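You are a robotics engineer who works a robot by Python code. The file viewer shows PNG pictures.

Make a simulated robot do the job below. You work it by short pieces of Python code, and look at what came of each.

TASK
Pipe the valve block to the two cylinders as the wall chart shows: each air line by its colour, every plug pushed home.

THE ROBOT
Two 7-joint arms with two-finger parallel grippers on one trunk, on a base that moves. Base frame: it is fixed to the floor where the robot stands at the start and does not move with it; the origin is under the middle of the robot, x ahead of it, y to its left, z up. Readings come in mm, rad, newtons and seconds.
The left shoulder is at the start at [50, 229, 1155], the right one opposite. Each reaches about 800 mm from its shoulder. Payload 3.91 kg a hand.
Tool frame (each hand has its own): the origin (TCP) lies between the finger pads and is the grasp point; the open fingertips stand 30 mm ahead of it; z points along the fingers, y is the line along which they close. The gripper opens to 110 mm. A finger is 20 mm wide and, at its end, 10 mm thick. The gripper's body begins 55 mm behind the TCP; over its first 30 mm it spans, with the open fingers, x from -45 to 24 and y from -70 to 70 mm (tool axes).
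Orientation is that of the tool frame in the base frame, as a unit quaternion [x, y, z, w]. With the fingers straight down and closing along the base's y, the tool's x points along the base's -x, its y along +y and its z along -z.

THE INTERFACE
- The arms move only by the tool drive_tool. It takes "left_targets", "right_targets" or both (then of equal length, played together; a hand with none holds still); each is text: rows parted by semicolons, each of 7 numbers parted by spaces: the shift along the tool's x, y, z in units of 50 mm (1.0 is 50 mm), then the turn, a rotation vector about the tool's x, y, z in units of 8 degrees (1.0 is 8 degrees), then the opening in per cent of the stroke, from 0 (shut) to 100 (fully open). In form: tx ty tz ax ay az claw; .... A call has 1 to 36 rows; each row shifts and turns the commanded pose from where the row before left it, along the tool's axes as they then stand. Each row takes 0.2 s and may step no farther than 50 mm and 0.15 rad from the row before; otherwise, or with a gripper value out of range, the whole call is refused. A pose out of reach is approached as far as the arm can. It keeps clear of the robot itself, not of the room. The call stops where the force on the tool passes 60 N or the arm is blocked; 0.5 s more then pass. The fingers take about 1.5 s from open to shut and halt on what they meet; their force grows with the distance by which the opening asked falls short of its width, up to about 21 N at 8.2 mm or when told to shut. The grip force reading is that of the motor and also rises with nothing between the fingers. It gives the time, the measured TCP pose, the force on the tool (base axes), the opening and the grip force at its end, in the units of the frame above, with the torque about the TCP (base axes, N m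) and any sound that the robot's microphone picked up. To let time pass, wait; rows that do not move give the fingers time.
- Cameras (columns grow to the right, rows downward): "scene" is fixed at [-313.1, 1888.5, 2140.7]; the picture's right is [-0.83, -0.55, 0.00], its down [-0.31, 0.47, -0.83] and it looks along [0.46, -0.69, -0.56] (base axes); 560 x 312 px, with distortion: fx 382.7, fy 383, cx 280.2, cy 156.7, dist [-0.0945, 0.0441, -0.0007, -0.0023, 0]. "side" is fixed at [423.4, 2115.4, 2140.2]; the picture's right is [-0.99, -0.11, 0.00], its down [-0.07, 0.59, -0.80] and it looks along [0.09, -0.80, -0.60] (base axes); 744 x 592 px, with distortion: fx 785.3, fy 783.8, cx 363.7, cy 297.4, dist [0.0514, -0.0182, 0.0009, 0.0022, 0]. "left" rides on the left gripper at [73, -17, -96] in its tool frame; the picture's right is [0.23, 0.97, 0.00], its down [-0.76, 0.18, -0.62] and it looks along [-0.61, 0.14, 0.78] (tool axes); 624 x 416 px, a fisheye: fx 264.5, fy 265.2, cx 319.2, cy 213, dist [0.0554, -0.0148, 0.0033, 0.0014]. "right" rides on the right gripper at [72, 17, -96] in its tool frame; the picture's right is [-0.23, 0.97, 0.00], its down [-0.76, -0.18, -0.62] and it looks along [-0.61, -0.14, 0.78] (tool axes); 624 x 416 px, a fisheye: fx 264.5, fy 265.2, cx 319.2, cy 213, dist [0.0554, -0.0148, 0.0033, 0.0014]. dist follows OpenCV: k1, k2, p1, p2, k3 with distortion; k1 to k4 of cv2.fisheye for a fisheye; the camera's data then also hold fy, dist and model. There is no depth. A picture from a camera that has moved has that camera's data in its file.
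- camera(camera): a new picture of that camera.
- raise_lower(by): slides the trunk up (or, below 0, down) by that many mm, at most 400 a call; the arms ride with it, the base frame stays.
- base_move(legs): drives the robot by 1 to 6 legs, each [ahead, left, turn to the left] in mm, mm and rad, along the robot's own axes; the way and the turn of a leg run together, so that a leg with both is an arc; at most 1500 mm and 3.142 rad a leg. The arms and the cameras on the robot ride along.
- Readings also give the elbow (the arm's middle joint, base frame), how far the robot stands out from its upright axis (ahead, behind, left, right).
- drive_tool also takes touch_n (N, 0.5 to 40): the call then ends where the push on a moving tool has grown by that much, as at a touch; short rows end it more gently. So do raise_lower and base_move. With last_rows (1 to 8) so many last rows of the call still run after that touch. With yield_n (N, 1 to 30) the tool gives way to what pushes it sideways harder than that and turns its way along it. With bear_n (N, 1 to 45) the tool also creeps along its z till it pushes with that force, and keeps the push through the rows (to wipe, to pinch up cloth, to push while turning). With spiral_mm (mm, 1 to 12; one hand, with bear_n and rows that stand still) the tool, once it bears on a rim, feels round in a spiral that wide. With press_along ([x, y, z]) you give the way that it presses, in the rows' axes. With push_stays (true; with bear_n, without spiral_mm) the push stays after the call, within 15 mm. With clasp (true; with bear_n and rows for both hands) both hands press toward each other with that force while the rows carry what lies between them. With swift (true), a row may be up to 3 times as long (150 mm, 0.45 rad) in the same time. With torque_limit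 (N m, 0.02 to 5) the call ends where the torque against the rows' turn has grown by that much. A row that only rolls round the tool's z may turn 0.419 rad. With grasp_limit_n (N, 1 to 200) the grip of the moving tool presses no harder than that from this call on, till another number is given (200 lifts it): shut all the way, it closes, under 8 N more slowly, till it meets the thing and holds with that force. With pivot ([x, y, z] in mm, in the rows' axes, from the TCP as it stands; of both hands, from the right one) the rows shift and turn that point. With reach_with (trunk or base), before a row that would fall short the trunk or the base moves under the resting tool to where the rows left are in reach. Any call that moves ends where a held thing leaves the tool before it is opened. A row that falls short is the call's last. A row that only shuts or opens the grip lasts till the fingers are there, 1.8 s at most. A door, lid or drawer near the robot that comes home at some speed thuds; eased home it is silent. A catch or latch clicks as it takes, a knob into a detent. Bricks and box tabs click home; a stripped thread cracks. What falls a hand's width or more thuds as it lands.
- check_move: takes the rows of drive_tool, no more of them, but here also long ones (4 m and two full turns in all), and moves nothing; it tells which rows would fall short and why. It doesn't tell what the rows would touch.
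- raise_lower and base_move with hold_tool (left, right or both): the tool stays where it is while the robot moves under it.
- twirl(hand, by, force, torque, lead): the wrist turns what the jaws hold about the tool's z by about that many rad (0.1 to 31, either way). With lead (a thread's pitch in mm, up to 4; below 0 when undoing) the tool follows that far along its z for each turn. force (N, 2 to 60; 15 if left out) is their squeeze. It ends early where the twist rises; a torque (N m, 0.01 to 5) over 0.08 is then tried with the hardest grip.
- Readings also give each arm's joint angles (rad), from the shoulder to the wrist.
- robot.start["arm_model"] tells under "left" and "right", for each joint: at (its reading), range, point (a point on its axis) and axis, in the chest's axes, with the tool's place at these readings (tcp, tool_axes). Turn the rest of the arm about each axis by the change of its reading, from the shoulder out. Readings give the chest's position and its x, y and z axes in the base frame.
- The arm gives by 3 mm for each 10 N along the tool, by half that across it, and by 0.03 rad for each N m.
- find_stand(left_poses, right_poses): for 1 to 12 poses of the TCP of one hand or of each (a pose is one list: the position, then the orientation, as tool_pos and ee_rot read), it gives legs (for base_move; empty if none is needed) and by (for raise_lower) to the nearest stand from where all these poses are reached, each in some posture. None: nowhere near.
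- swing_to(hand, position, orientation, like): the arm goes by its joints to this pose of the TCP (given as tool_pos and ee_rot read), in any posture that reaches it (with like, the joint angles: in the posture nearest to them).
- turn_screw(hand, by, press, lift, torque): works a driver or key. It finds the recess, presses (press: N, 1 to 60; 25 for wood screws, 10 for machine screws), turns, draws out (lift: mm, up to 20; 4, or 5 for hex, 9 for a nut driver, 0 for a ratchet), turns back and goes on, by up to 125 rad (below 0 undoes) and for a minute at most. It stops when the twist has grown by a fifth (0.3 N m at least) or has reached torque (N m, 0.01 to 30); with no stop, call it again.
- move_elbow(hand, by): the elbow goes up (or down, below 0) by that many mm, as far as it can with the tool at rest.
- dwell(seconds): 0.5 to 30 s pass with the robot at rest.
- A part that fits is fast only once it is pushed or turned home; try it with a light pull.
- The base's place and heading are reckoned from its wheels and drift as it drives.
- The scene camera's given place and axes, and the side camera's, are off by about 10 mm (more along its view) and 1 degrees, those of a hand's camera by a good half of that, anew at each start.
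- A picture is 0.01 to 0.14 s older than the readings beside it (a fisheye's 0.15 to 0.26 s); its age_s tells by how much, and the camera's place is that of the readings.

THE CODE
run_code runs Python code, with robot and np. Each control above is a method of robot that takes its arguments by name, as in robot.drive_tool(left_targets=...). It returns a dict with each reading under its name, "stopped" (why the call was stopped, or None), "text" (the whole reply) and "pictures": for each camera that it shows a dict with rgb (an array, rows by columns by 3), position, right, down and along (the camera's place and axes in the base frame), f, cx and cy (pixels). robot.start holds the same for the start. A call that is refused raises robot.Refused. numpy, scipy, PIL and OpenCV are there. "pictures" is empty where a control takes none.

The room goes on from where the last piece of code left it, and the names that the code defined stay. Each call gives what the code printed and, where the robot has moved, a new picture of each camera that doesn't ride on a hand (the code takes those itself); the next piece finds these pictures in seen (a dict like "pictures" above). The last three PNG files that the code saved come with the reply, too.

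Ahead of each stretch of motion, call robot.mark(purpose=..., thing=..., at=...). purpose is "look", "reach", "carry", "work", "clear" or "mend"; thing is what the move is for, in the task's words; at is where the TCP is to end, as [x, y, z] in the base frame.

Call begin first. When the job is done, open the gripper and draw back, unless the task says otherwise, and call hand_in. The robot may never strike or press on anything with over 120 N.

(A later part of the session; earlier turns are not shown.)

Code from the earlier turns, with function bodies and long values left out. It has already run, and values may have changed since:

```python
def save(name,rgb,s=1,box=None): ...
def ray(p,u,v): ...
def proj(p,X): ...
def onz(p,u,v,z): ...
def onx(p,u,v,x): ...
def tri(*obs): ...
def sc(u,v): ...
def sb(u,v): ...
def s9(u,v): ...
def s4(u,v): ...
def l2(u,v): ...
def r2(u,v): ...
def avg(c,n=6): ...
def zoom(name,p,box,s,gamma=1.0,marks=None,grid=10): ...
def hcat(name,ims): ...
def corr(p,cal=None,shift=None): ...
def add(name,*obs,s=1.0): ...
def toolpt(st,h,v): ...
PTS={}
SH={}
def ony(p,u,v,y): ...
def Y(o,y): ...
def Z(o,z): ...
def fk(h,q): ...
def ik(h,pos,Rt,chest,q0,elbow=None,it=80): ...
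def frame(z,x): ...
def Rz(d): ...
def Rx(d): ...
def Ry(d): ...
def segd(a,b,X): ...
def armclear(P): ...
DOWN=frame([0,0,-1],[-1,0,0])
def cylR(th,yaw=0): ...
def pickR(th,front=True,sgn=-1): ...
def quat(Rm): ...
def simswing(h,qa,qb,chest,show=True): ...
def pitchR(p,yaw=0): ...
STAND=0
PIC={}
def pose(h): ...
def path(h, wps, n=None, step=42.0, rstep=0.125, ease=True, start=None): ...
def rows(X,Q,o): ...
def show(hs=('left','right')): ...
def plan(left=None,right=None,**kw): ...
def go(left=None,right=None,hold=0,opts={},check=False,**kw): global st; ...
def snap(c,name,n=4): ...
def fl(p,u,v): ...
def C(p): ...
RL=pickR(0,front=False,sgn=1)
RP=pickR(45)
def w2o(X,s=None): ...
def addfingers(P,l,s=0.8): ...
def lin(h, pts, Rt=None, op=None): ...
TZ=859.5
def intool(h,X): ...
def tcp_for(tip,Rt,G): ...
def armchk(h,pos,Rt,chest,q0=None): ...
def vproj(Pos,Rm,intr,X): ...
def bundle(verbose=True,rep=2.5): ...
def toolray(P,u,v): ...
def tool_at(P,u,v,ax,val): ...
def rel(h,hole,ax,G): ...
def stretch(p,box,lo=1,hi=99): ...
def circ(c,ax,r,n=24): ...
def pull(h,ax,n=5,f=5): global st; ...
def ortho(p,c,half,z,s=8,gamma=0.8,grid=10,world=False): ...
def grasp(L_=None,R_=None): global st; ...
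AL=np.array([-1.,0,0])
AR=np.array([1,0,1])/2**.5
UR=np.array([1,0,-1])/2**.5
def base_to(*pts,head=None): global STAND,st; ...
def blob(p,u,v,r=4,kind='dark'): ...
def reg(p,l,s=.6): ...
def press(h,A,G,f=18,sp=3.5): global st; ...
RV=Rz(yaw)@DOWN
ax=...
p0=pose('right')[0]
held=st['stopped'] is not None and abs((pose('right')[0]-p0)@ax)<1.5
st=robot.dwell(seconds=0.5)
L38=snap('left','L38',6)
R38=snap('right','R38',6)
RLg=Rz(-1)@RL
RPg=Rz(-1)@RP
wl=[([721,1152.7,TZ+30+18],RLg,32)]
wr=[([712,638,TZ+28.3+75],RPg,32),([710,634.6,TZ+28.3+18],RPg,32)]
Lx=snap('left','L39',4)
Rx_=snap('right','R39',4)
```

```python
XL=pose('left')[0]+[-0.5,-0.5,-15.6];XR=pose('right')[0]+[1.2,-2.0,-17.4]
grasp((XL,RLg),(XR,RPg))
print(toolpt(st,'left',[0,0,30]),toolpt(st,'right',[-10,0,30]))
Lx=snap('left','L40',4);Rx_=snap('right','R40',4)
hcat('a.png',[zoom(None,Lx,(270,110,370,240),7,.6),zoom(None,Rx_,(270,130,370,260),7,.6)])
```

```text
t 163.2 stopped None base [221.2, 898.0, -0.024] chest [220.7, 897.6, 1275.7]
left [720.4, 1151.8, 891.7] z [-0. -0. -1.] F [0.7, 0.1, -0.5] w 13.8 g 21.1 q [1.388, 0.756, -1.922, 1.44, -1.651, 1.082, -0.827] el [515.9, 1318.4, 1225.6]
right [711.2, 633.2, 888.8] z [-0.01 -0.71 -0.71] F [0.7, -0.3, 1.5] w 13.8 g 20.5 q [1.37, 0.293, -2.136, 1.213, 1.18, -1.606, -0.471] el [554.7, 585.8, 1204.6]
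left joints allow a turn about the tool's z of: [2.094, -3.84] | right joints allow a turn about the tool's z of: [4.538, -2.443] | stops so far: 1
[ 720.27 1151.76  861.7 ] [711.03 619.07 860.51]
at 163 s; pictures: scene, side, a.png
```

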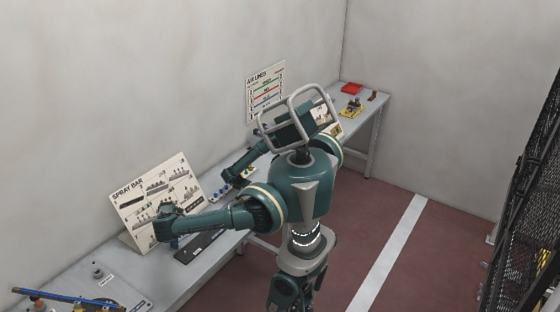

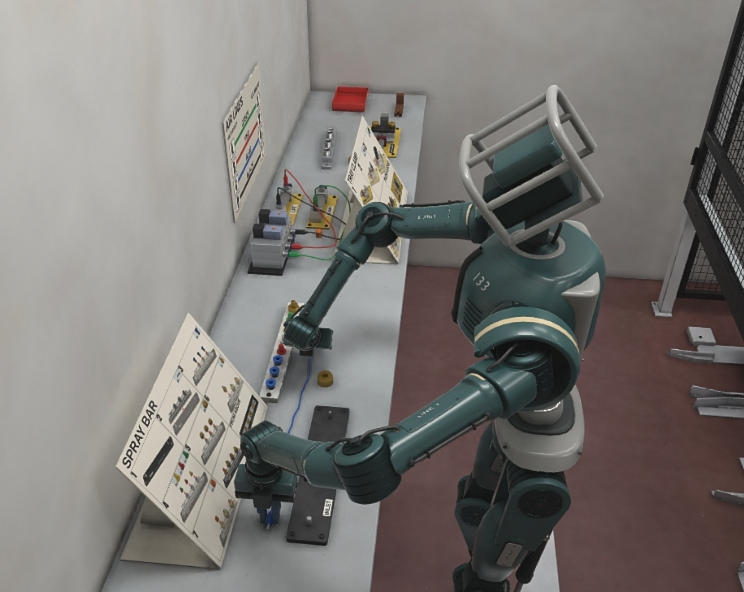

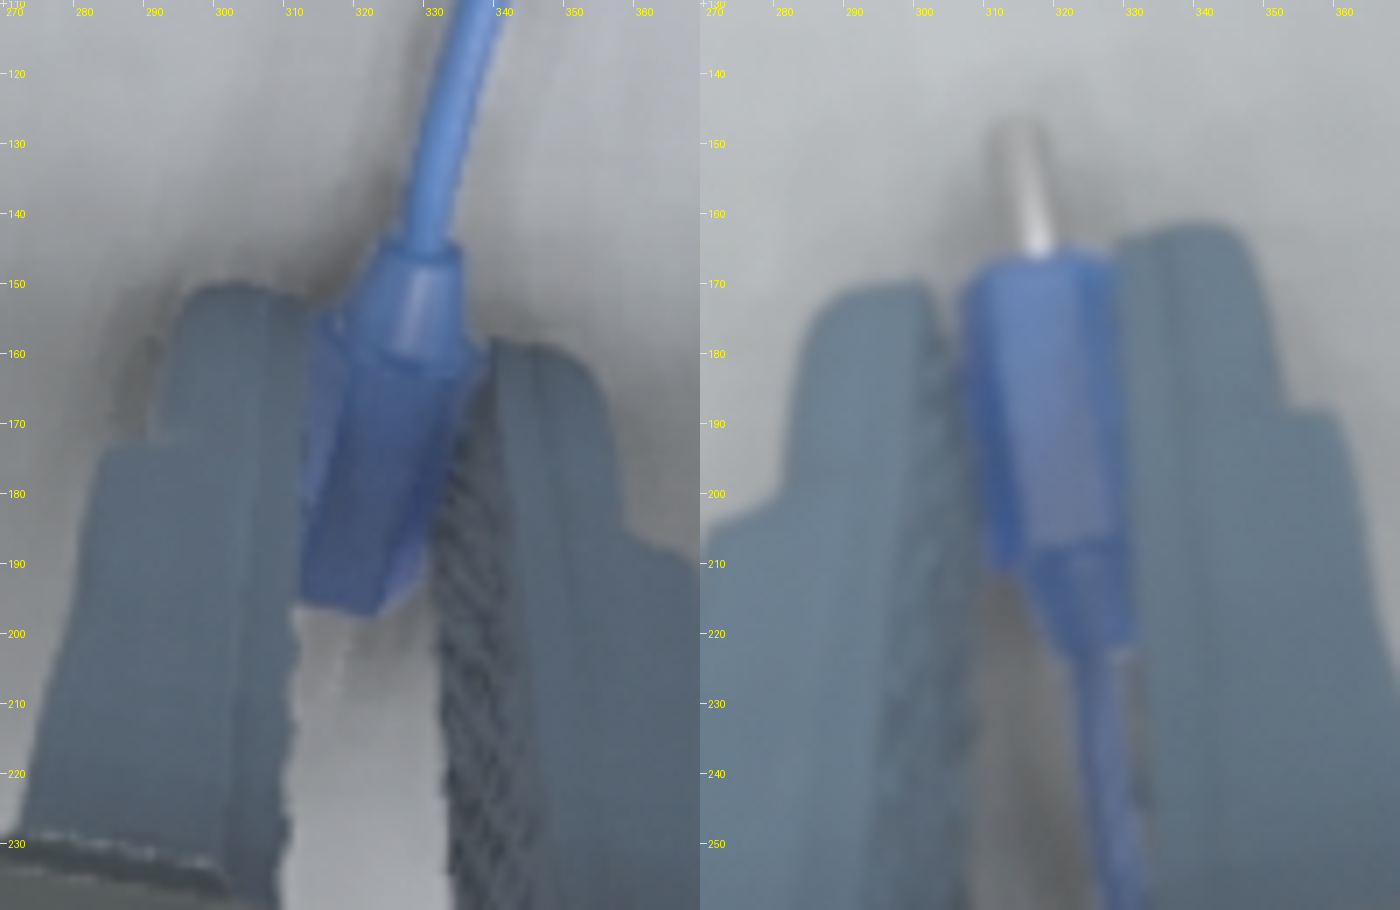

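```python
GL=np.array([-27.3,0.3,25.5]); GR=np.array([-10,0,30])+27.8*AR+5.7*UR
RC=cylR(45,8)
b=np.array([*st['robot x, y, heading'][:2],0.])
pL,_=pose('left');pR,_=pose('right')
wl=[(pL+[0,-8,55],RLg),(b+[478,230,1140],RV)];wr=[(pR+[-2,10,60],RPg),(tcp_for(b+[535,-155,1095],RC,GR),RC)]
pl=go(left=wl,right=wr,check=True)
print([round(np.linalg.norm(pl['left'][0][i]+pl['left'][1][i].apply(GL-47*AL)-pl['right'][0][i]-pl['right'][1][i].apply(GR-47*AR))) for i in range(len(pl['left'][0]))])
robot.mark(purpose='carry',thing='blue air line',at=[794,212,929])
go(left=wl,right=wr);print(st['stands out'])
```

```text
every row is in reach
[494, 485, 477, 469, 460, 450, 441, 433, 425, 417, 411, 406, 402, 399, 396, 395, 394, 394]
t 167.1 stopped None base [221.2, 898.0, -0.024] chest [221.4, 898.0, 1272.6]
left [698.1, 1128.3, 1140.6] z [ 0.    0.01 -1.  ] F [0.1, -0.1, -1.2] w 13.8 g 21.1 q [1.826, 0.874, -1.723, 1.738, -1.41, 1.592, -2.281] el [491.7, 1343.4, 1324.0]
right [761.5, 720.4, 1137.5] z [-0.1  0.7 -0.7] F [-0.8, 0.7, -0.5] w 13.8 g 20.8 q [1.489, 0.731, -1.428, 1.234, 2.236, -1.382, -1.283] el [505.7, 468.7, 1255.0]
left joints allow a turn about the tool's z of: [0.698, -5.236] | right joints allow a turn about the tool's z of: [4.538, -1.745] | stops so far: 1
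[615.0, 295.0, 520.0, 485.0]
at 167 s; pictures: scene, side
```

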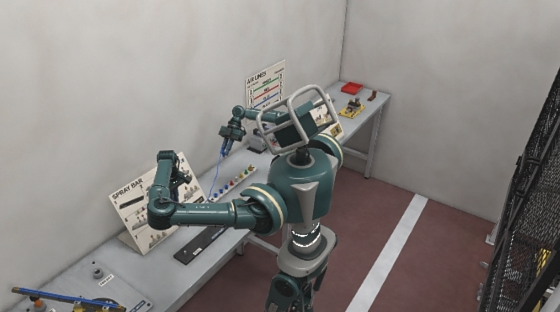

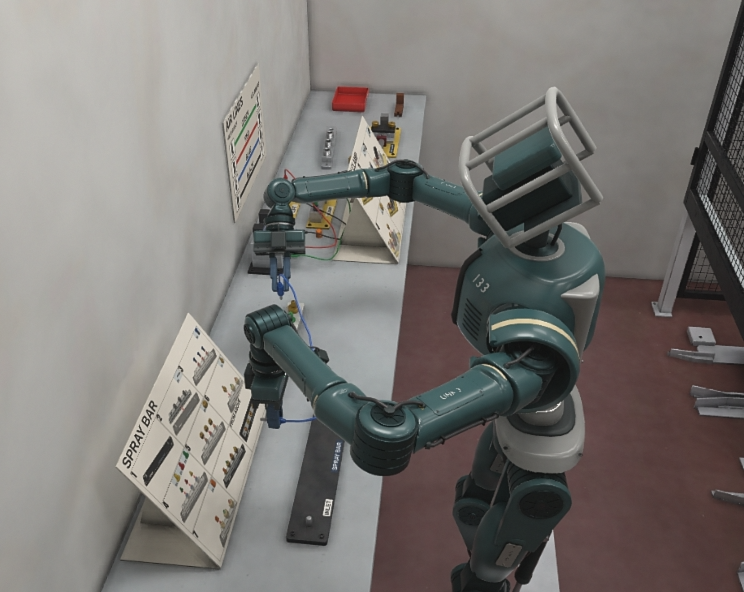

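```python
base_to((216,330),(327,0))
st=robot.dwell(seconds=0.5)
L41=snap('left','L41',4);R41=snap('right','R41',4)
zoom('a.png',L41,(0,0,624,300),2,.8,grid=50);zoom('b.png',R41,(0,0,624,300),2,.8,grid=50)
```

```text
t 176.0 stopped None base [320.5, 16.1, -0.03] chest [324.6, 14.7, 1270.5]
left [801.9, 241.6, 1141.9] z [ 0.    0.01 -1.  ] F [0.1, -0.3, -0.5] w 13.8 g 21.1 q [1.826, 0.874, -1.723, 1.738, -1.408, 1.59, -2.281] el [596.6, 460.6, 1322.3]
right [865.0, -167.0, 1138.2] z [-0.09  0.7  -0.71] F [-0.7, -0.7, -0.6] w 13.8 g 20.7 q [1.489, 0.731, -1.428, 1.234, 2.234, -1.384, -1.283] el [605.1, -417.0, 1255.1]
stops so far: 1
[614.0, 295.0, 520.0, 486.0]
at 177 s; pictures: scene, side, a.png, b.png
```

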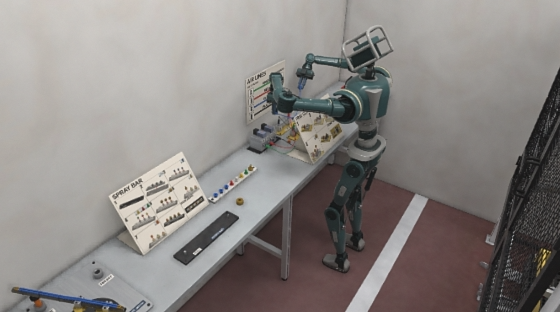

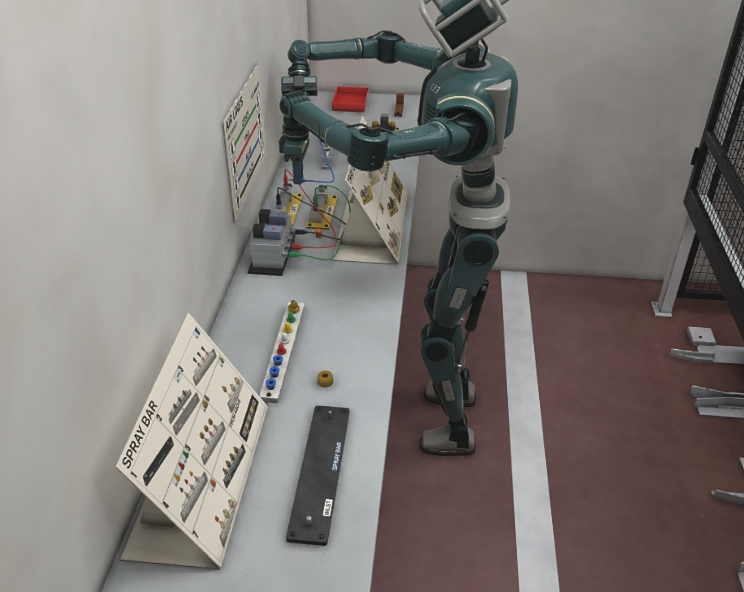

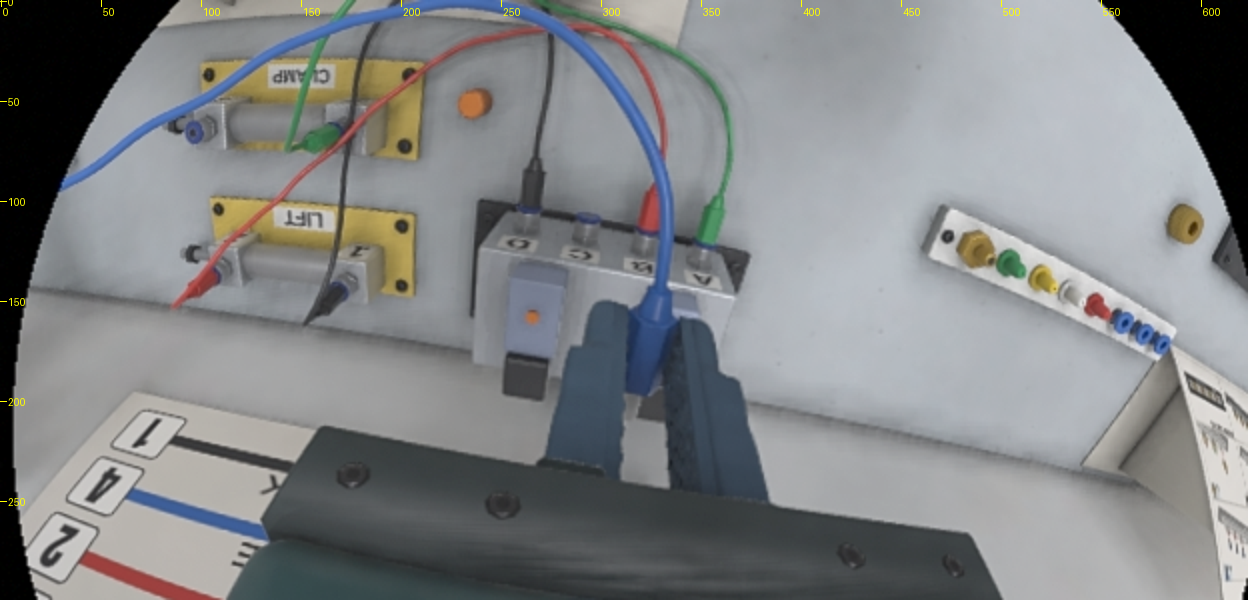

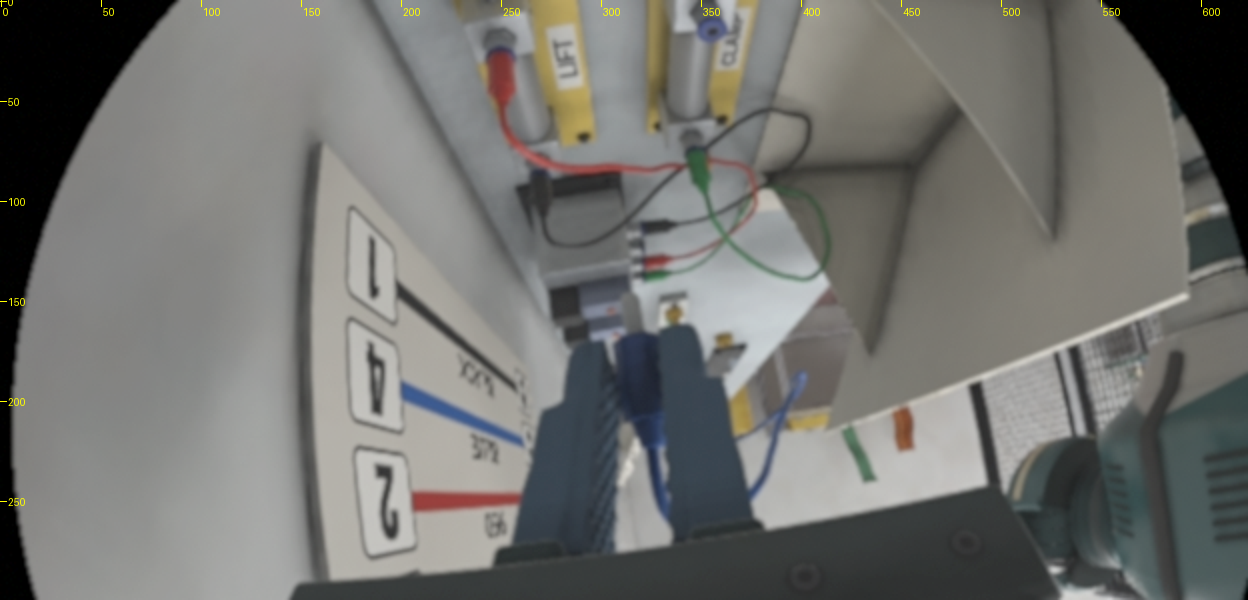

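```python
m=reg(L41,[('bC_ff',104,37,5),('bC_nb',202,72.5,6),('bL_far',108.5,104,5),('bL_nf',200.5,112.5,5),('bL_nb',200.5,142.5,5),('h4',95.5,65.5,3),('oC',266,158,5),('orangeT',235,51.5,7)][:-1])
m2=reg(R41,[('bL_nf',291.5,68,4),('h4',356,15,3)],s=.7)
bundle()
yaw=-SH[STAND][2]; RV=Rz(yaw)@DOWN; ax=RV@AL
hole=w2o(PTS['hC'])+[0,0,1.8]
wl=[(tcp_for(hole+[-6,8,130],RV,GL),RV),(tcp_for(hole+[-9,0,35],RV,GL),RV),(tcp_for(hole-7*ax,RV,GL),RV)]
wr=[(tcp_for([805,-125,1010],RC,GR),RC)]
pl=go(left=wl,right=wr,check=True,step=30)
print([round(np.linalg.norm(pl['left'][0][i]+pl['left'][1][i].apply(GL-47*AL)-pl['right'][0][i]-pl['right'][1][i].apply(GR-47*AR))) for i in range(len(pl['left'][0]))])
```

```text
bC_ff 104.0 37.0; bC_nb 201.9 72.8; bL_far 108.8 104.3; bL_nf 200.5 112.7; bL_nb 200.3 142.4; h4 95.9 66.0; oC 265.7 158.3; 
bL_nf 291.4 68.3; h4 355.9 15.4; 
  res cardBN left L1 [0.09 2.71]
  res redA left L1 [0.94 2.54]
  res Lr left L5 [1.26 0.32]
  res fix right None [ 3.58 -0.39]
  res fix right None [4.37 0.57]
  res fix right None [1.41 1.67]
rms 0.72 L [ -1.87   6.82 -11.99   0.12  -0.23  -0.12] R [-1.21 -0.38 -6.28  0.38  0.53 -0.4 ] stand [ 5.51 -3.44  1.05]
hA [831.07 298.8  902.32] [830.72 292.95 902.32]
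hB [831.4  258.26 902.58] [830.31 252.41 902.58]
hC [832.14 217.8  902.21] [830.31 211.94 902.21]
hD [831.88 178.13 902.68] [829.32 172.28 902.68]
cA [834.07 298.41 901.51] [833.72 292.5  901.51]
cB [834.1  257.91 901.61] [833.   252.01 901.61]
cC [833.98 217.76 902.04] [832.15 211.87 902.04]
cD [834.47 177.69 902.13] [831.91 171.8  902.13]
h1 [911.63  43.56 920.29] [906.6   36.28 920.29]
h2 [912.04 -76.16 920.42] [904.81 -83.44 920.42]
h3 [796.52  42.68 920.31] [791.49  37.5  920.31]
h4 [797.33 -76.3  921.11] [790.12 -81.47 921.11]
cardTN [ 670.04  248.95 1122.93] [ 668.8   246.05 1122.93]
every row is in reach
[396, 389, 381, 374, 370, 367, 366, 367, 370, 372]
at 177 s; pictures: scene, side
```

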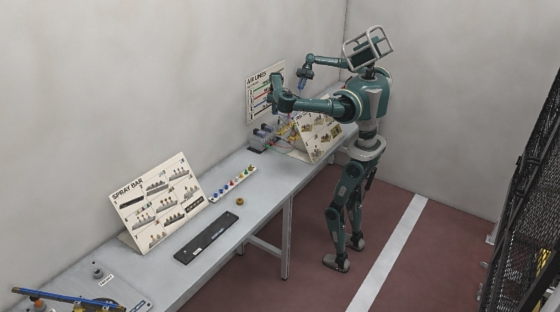

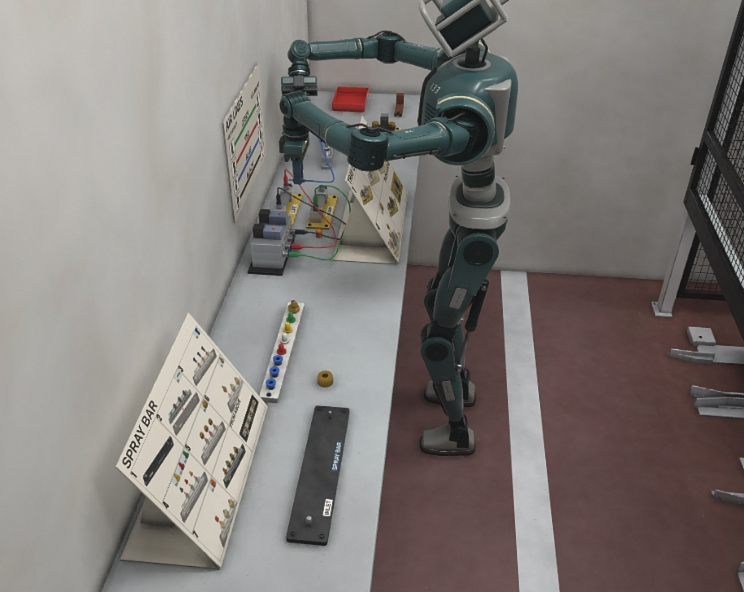

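```python
go(left=wl,right=wr,step=30,hold=2)
Lx=snap('left','L42',8);Rx_=snap('right','R42',6)
tip=toolpt(st,'left',GL);print(rel('left',hole,ax,GL))
zoom('a.png',Lx,(0,0,624,300),2,.8,grid=50)
b1=(295,185,340,240)
hs=w2o(PTS['hC'])
hcat('b.png',[zoom(None,stretch(Lx,b1),b1,16,1,grid=5),zoom(None,stretch(Lx,b1),b1,16,1,np.vstack([proj(corr(Lx),circ(hs,ax,8)),proj(corr(Lx),circ(tip,ax,3))]),grid=5)])
zoom('c.png',Rx_,(150,0,500,260),4,.8,grid=50)
```

```text
t 178.9 stopped None base [320.6, 15.9, -0.03] chest [325.2, 14.2, 1271.3]
left [798.3, 212.3, 929.1] z [ 0.01 -0.   -1.  ] F [-0.4, 0.8, -0.5] w 13.8 g 21.0 q [1.445, 0.747, -1.883, 1.651, -1.709, 1.182, -2.185] el [626.6, 430.5, 1234.9]
right [804.9, -147.6, 1051.8] z [-0.1   0.7  -0.71] F [-0.1, -0.8, 0.5] w 13.8 g 20.1 q [1.325, 0.853, -1.482, 1.525, 2.162, -1.147, -1.271] el [570.9, -443.0, 1218.8]
left joints allow a turn about the tool's z of: [0.698, -5.236] | right joints allow a turn about the tool's z of: [4.712, -1.745] | stops so far: 1
('depth -4.6', 'off', array([-0.  , -0.03, -0.25]))
at 179 s; pictures: scene, side, a.png, b.png, c.png
```

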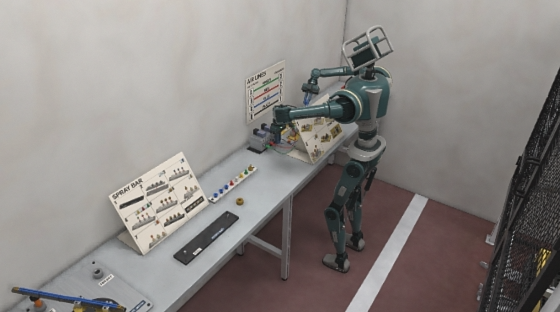

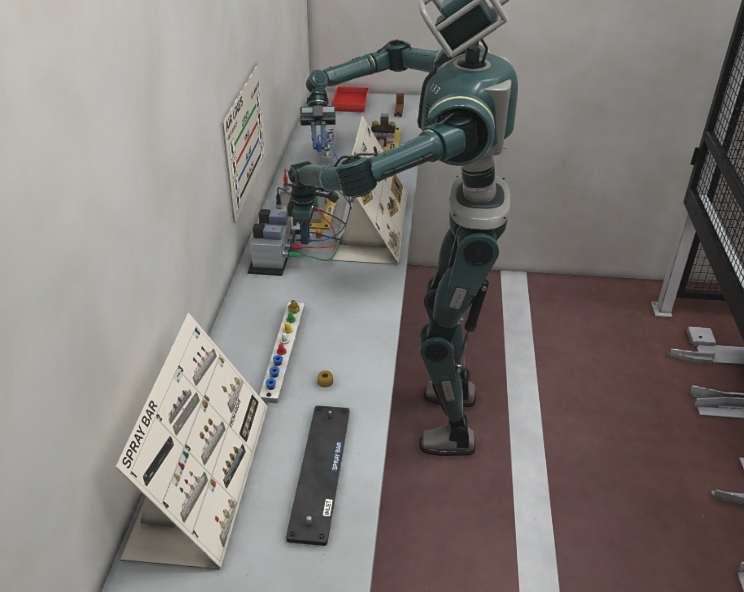

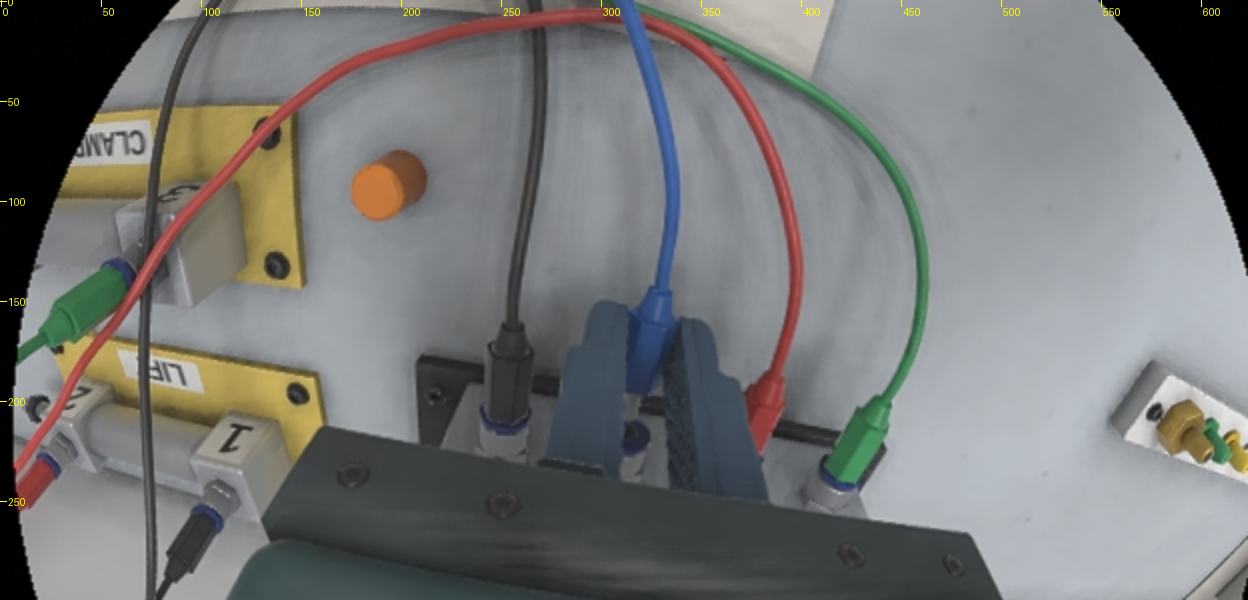

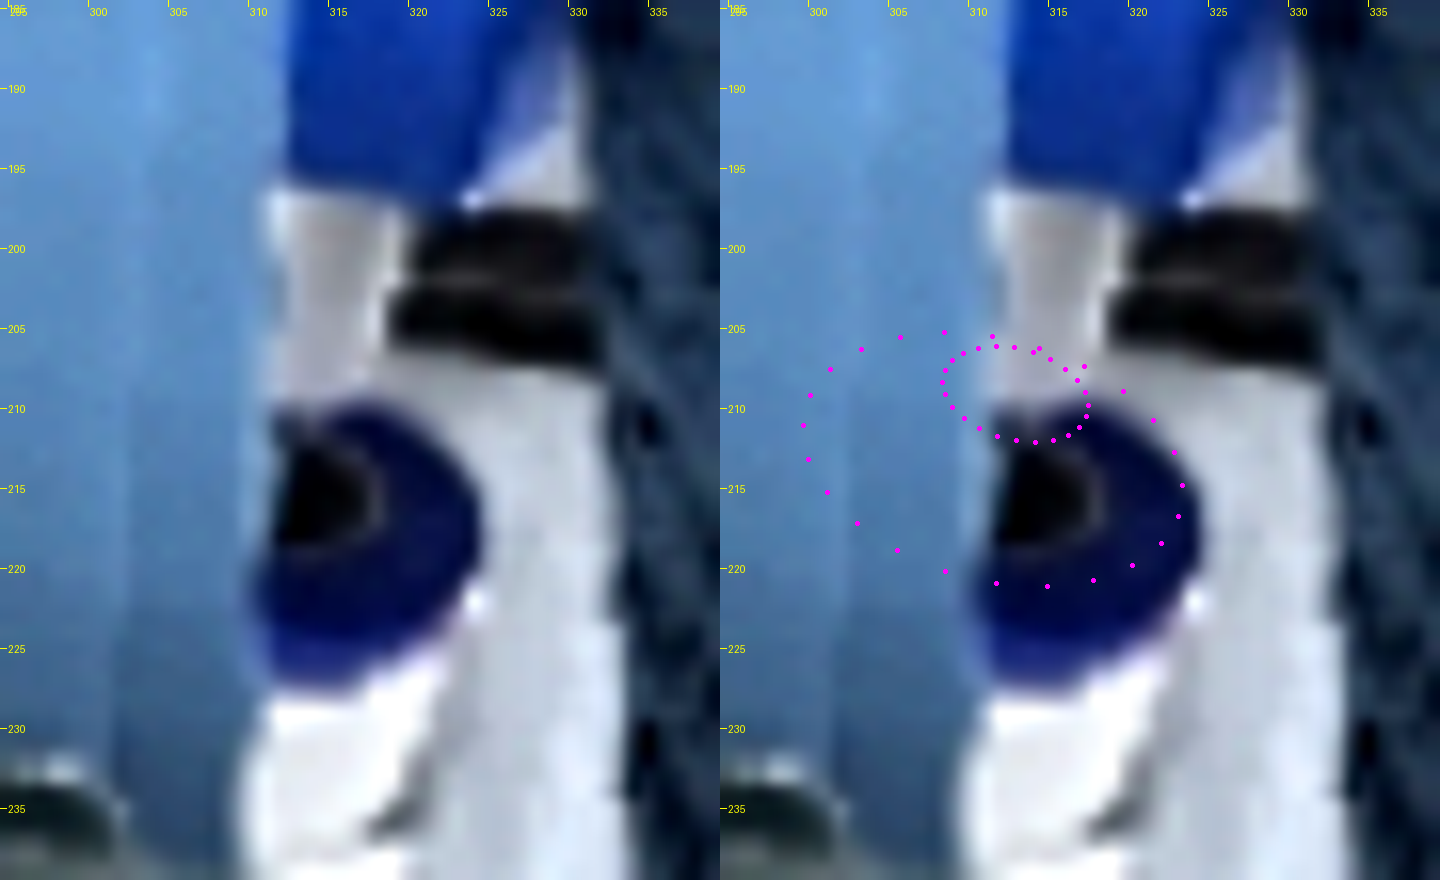

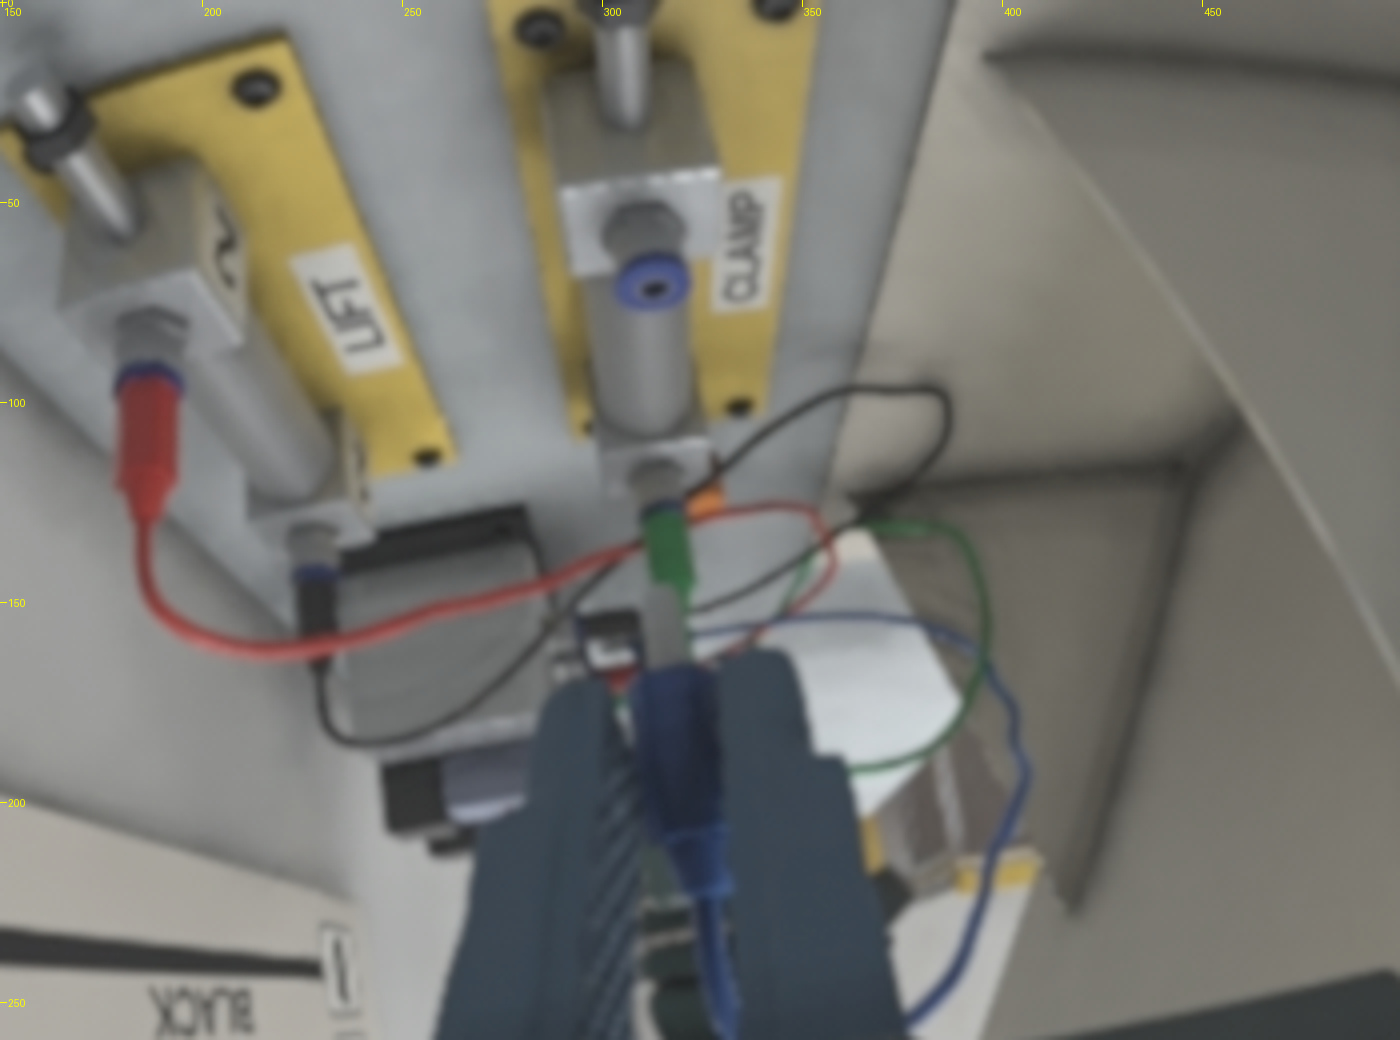

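```python
robot.mark(purpose='work',thing='blue air line, plug into valve port C',at=[float(v) for v in tcp_for(hole+14*ax,RV,GL)])
p,Rm=pose('left')
st=robot.drive_tool(left_targets=lin('left',[p+2.5*ax+[0,1.0,0.2]]));print(rel('left',hole,ax,GL))
press('left',AL,GL)
Lx=snap('left','L43',4)
zoom('a.png',Lx,(285,140,355,240),8,.6)
```

```text
('depth -2.7', 'off', array([0.04, 2.  , 1.35]))
t 183.3 stopped stopped in row 2 (left hand): it sank and bears again, or is held from two sides; the commanded pose is now the measured one base [320.8, 15.9, -0.03] chest [325.0, 14.0, 1271.4]
left [816.6, 213.4, 931.0] z [-0.02  0.   -1.  ] F [-2.3, 0.6, 1.2] w 13.8 g 20.9 q [1.44, 0.703, -1.859, 1.545, -1.653, 1.208, -2.258] el [633.1, 421.2, 1232.6]
left joints allow a turn about the tool's z of: [0.698, -5.236] | the left tool went since the first touch: [10.0, -0.3, 0.6] | heard: snap | stops so far: 1 | stopped in row 2 (left hand): it sank and bears again, or is held from two sides; the commanded pose is now the measured one
('depth 13.1', 'off', array([0.03, 1.56, 1.  ])) [-0.01, -0.04, 0.01]
at 183 s; pictures: scene, side, a.png
```

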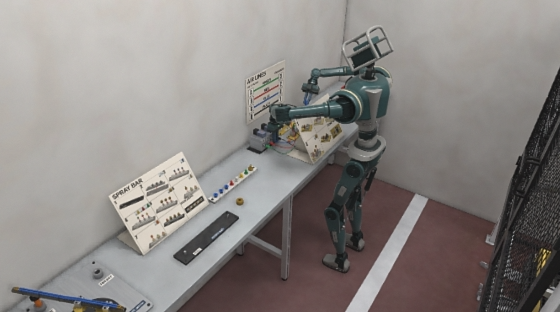

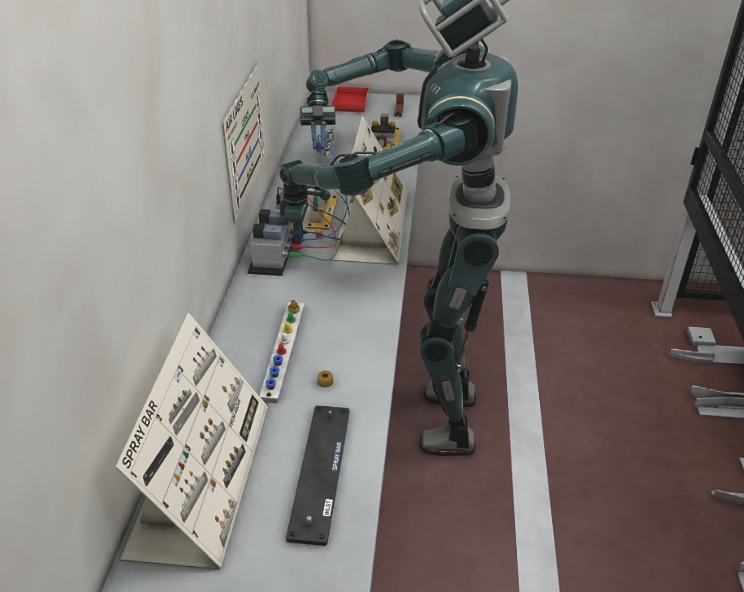

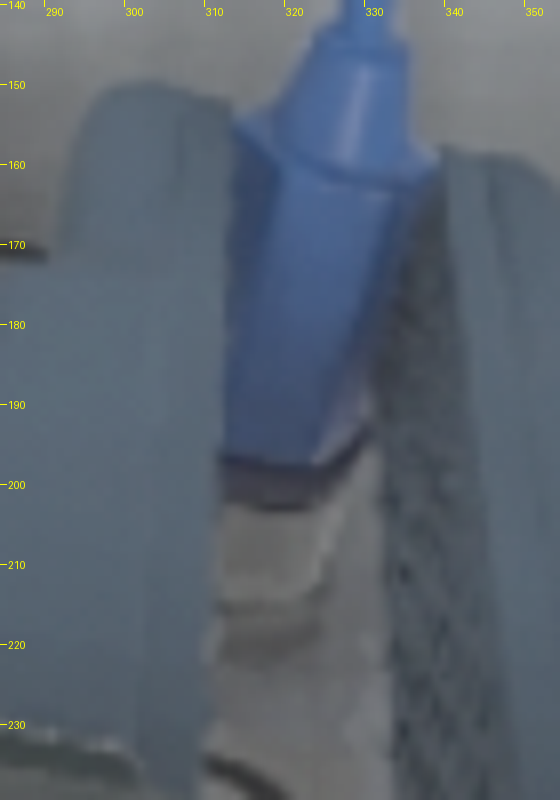

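```python
R42=PIC['R42']; u,v=blob(R42,313,71.5,4,'hole'); h4=onz(corr(R42),u,v,920.4); print(u,v,h4,w2o(PTS['h4']))
p0=pose('left')[0]
pull('left',ax)
held=st['stopped'] is not None and abs((pose('left')[0]-p0)@ax)<1.5
if held:
    robot.mark(purpose='clear',thing='blue air line, valve port C',at=[812,215,1110])
    p,Rm=pose('left')
    st=robot.drive_tool(left_targets=lin('left',[p],None,26))
    hole=(h4+w2o(PTS['h4']))/2;hole[2]=920.4;ax=np.array([0,0,-1.])
    robot.mark(purpose='carry',thing='blue air line, plug for cylinder port 4',at=[float(v) for v in tcp_for(hole-8*ax,RC,GR)])
    wl=[(p+[-3,0,50],RV,26),([812,215,1110],RV,110)]
    wr=[(tcp_for(hole+[1,-4,35],RC,GR),RC),(tcp_for(hole+[0,0,9],RC,GR),RC)]
    go(left=wl,right=wr,step=26,hold=2)
    Lx=snap('left','L44',8);Rx_=snap('right','R44',8)
    tip=toolpt(st,'right',GR);print(rel('right',hole,ax,GR))
    zoom('a.png',Lx,(0,0,624,300),2,.8,grid=50)
    b=(280,110,360,190);u,v=proj(corr(Lx),hole).astype(int);b2=(u-35,v-25,u+20,v+30)
    hcat('b.png',[zoom(None,Rx_,b,10,.7,np.vstack([proj(corr(Rx_),circ(hole,ax,8)),proj(corr(Rx_),circ(tip,ax,3))])),zoom(None,Lx,b2,14,.7,np.vstack([proj(corr(Lx),circ(hole,ax,8)),proj(corr(Lx),[tip-ax*k for k in (0,14,38)])]),grid=5)])
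```

```text
313.19038978260113 71.92000209372928 [788.77 -79.26 920.4 ] [790.12 -81.47 921.11]
t 185.0 stopped stopped in row 5 (left hand): the force on the tool changed by as much as was asked; the commanded pose now lies on the row's line, as far along as the tool got base [320.6, 15.9, -0.03] chest [325.3, 14.2, 1271.3]
left [816.3, 213.4, 930.8] z [-0.01  0.   -1.  ] F [0.7, 0.2, 0.5] w 13.8 g 20.7 q [1.44, 0.707, -1.861, 1.555, -1.667, 1.203, -2.244] el [633.2, 419.4, 1234.2]
left joints allow a turn about the tool's z of: [0.698, -5.236] | stops so far: 1 | stopped in row 5 (left hand): the force on the tool changed by as much as was asked; the commanded pose now lies on the row's line, as far along as the tool got
moved -0.29994973917899664
t 187.6 stopped None base [320.6, 15.9, -0.03] chest [324.0, 15.2, 1272.7]
left [811.3, 215.5, 1113.3] z [-0.  0. -1.] F [0.0, 0.3, -0.4] w 109.8 g 0.1 q [1.749, 0.798, -1.716, 1.703, -1.45, 1.545, -2.231] el [615.2, 442.4, 1310.8]
right [792.9, -100.8, 969.4] z [-0.1   0.7  -0.71] F [0.1, 0.4, -0.4] w 13.8 g 21.0 q [1.183, 0.742, -1.532, 1.489, 2.082, -0.976, -1.3] el [586.0, -417.1, 1180.6]
left joints allow a turn about the tool's z of: [0.698, -5.236] | right joints allow a turn about the tool's z of: [4.712, -1.745] | stops so far: 1
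('depth -7.1', 'off', array([0.24, 2.  , 0.  ]))
at 188 s; pictures: scene, side, a.png, b.png
```

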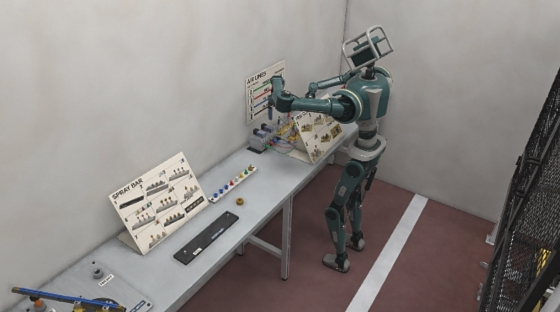

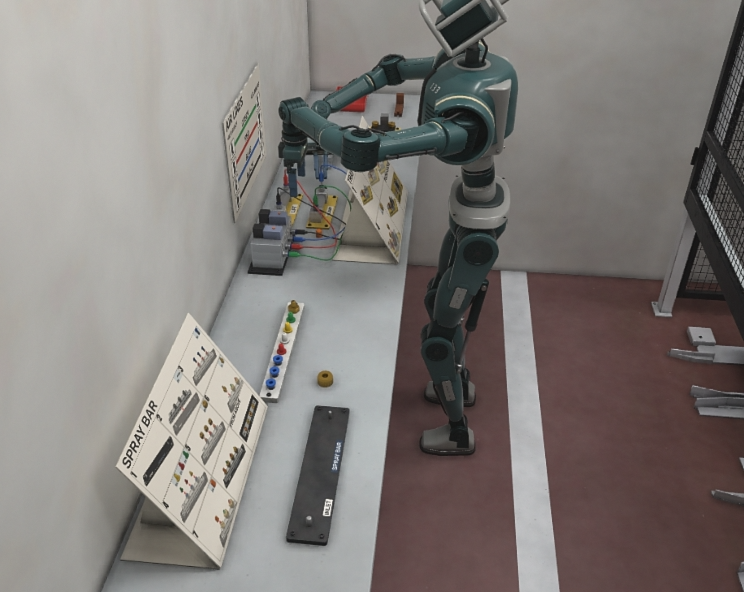

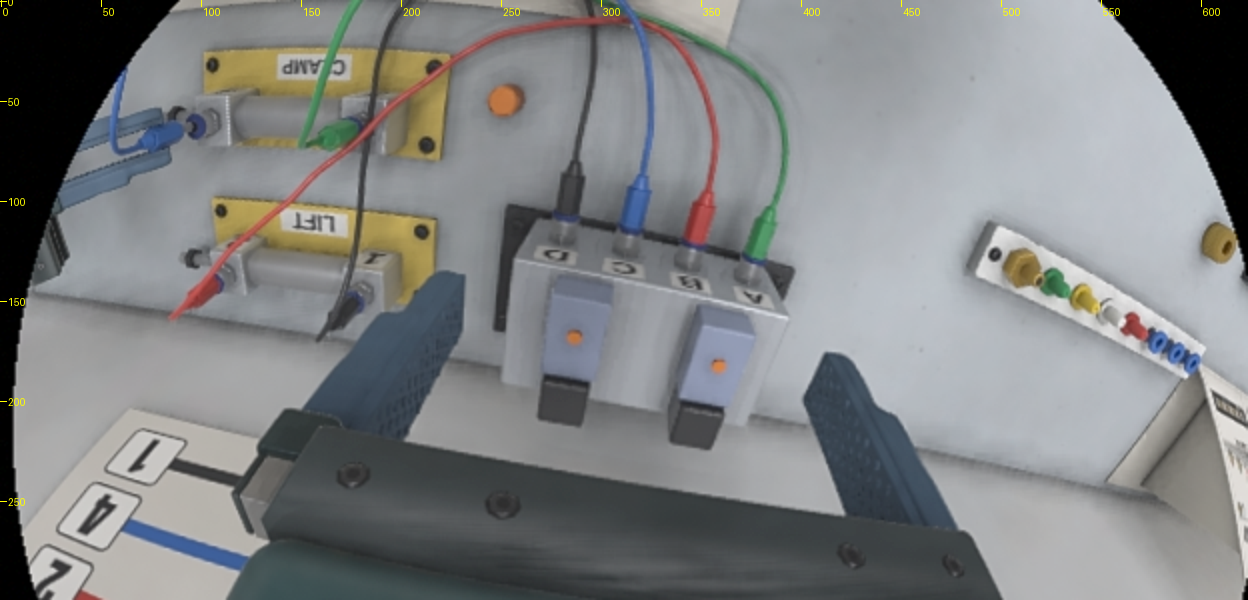

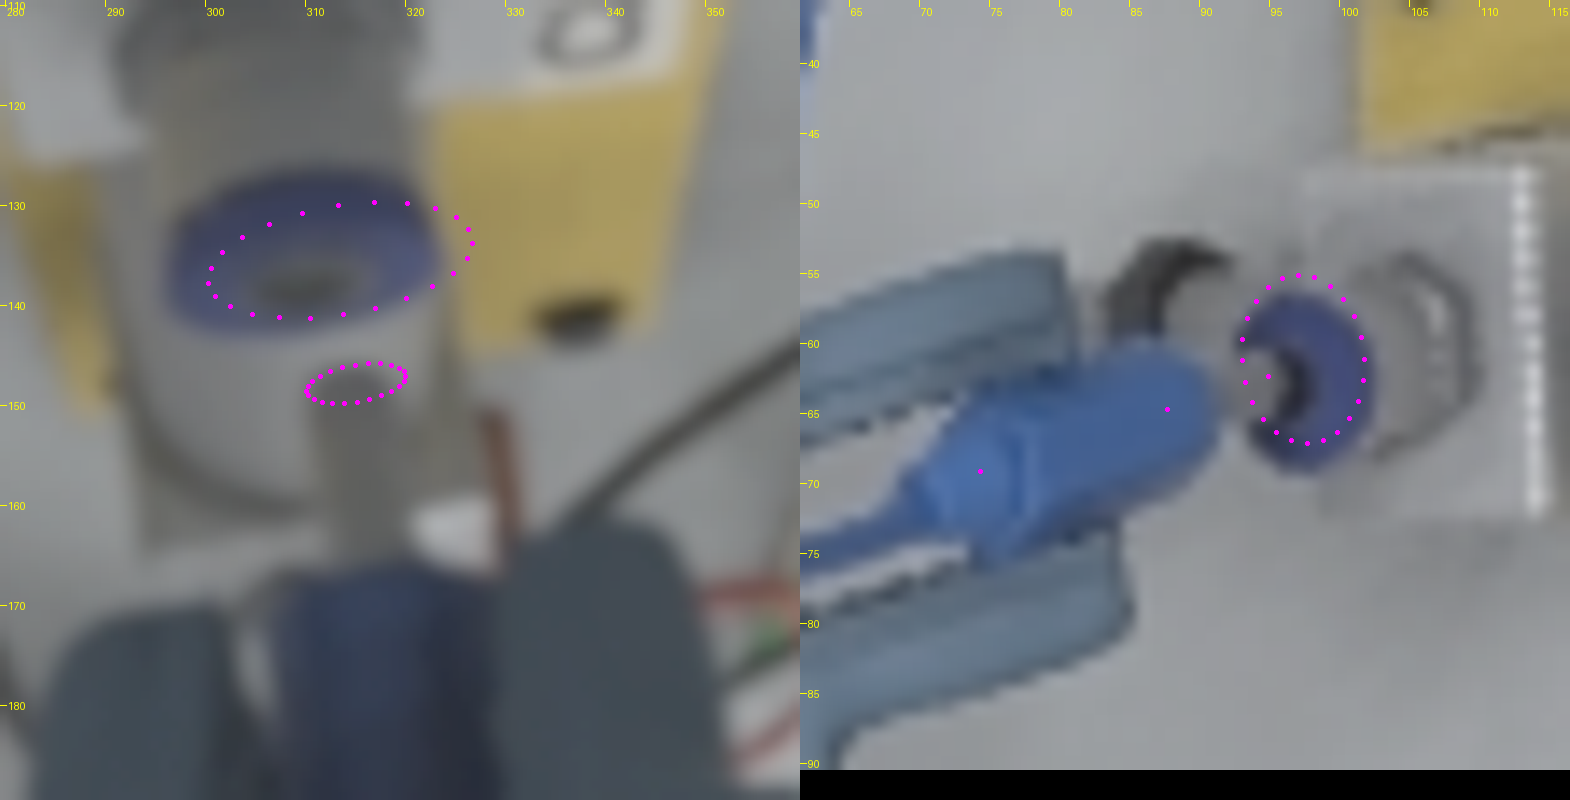

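```python
robot.mark(purpose='work',thing='blue air line, plug into cylinder port 4',at=[float(v) for v in tcp_for(hole+13*ax,RC,GR)])
p,Rm=pose('right')
st=robot.drive_tool(right_targets=lin('right',[p+[1.6,-0.2,-3]]));print(rel('right',hole,ax,GR))
press('right',AR,GR)
Rx_=snap('right','R45',4)
zoom('a.png',Rx_,(280,130,360,230),8,.6)
```

```text
('depth -5.9', 'off', array([ 1.65, -0.2 ,  0.  ]))
t 191.4 stopped stopped in row 2 (right hand): it sank and bears again, or is held from two sides; the commanded pose is now the measured one base [320.6, 15.9, -0.03] chest [323.6, 15.1, 1272.4]
right [794.2, -105.6, 949.4] z [-0.1   0.71 -0.7 ] F [-2.6, 0.5, 1.7] w 13.8 g 20.8 q [1.129, 0.724, -1.51, 1.436, 2.086, -0.976, -1.368] el [586.4, -412.5, 1168.6]
right joints allow a turn about the tool's z of: [4.712, -1.745] | the right tool went since the first touch: [-1.2, -0.9, -13.2] | heard: snap | stops so far: 1 | stopped in row 2 (right hand): it sank and bears again, or is held from two sides; the commanded pose is now the measured one
('depth 12.6', 'off', array([ 1.52, -2.23,  0.  ])) [0.02, 0.11, 0.07]
at 191 s; pictures: scene, side, a.png
```

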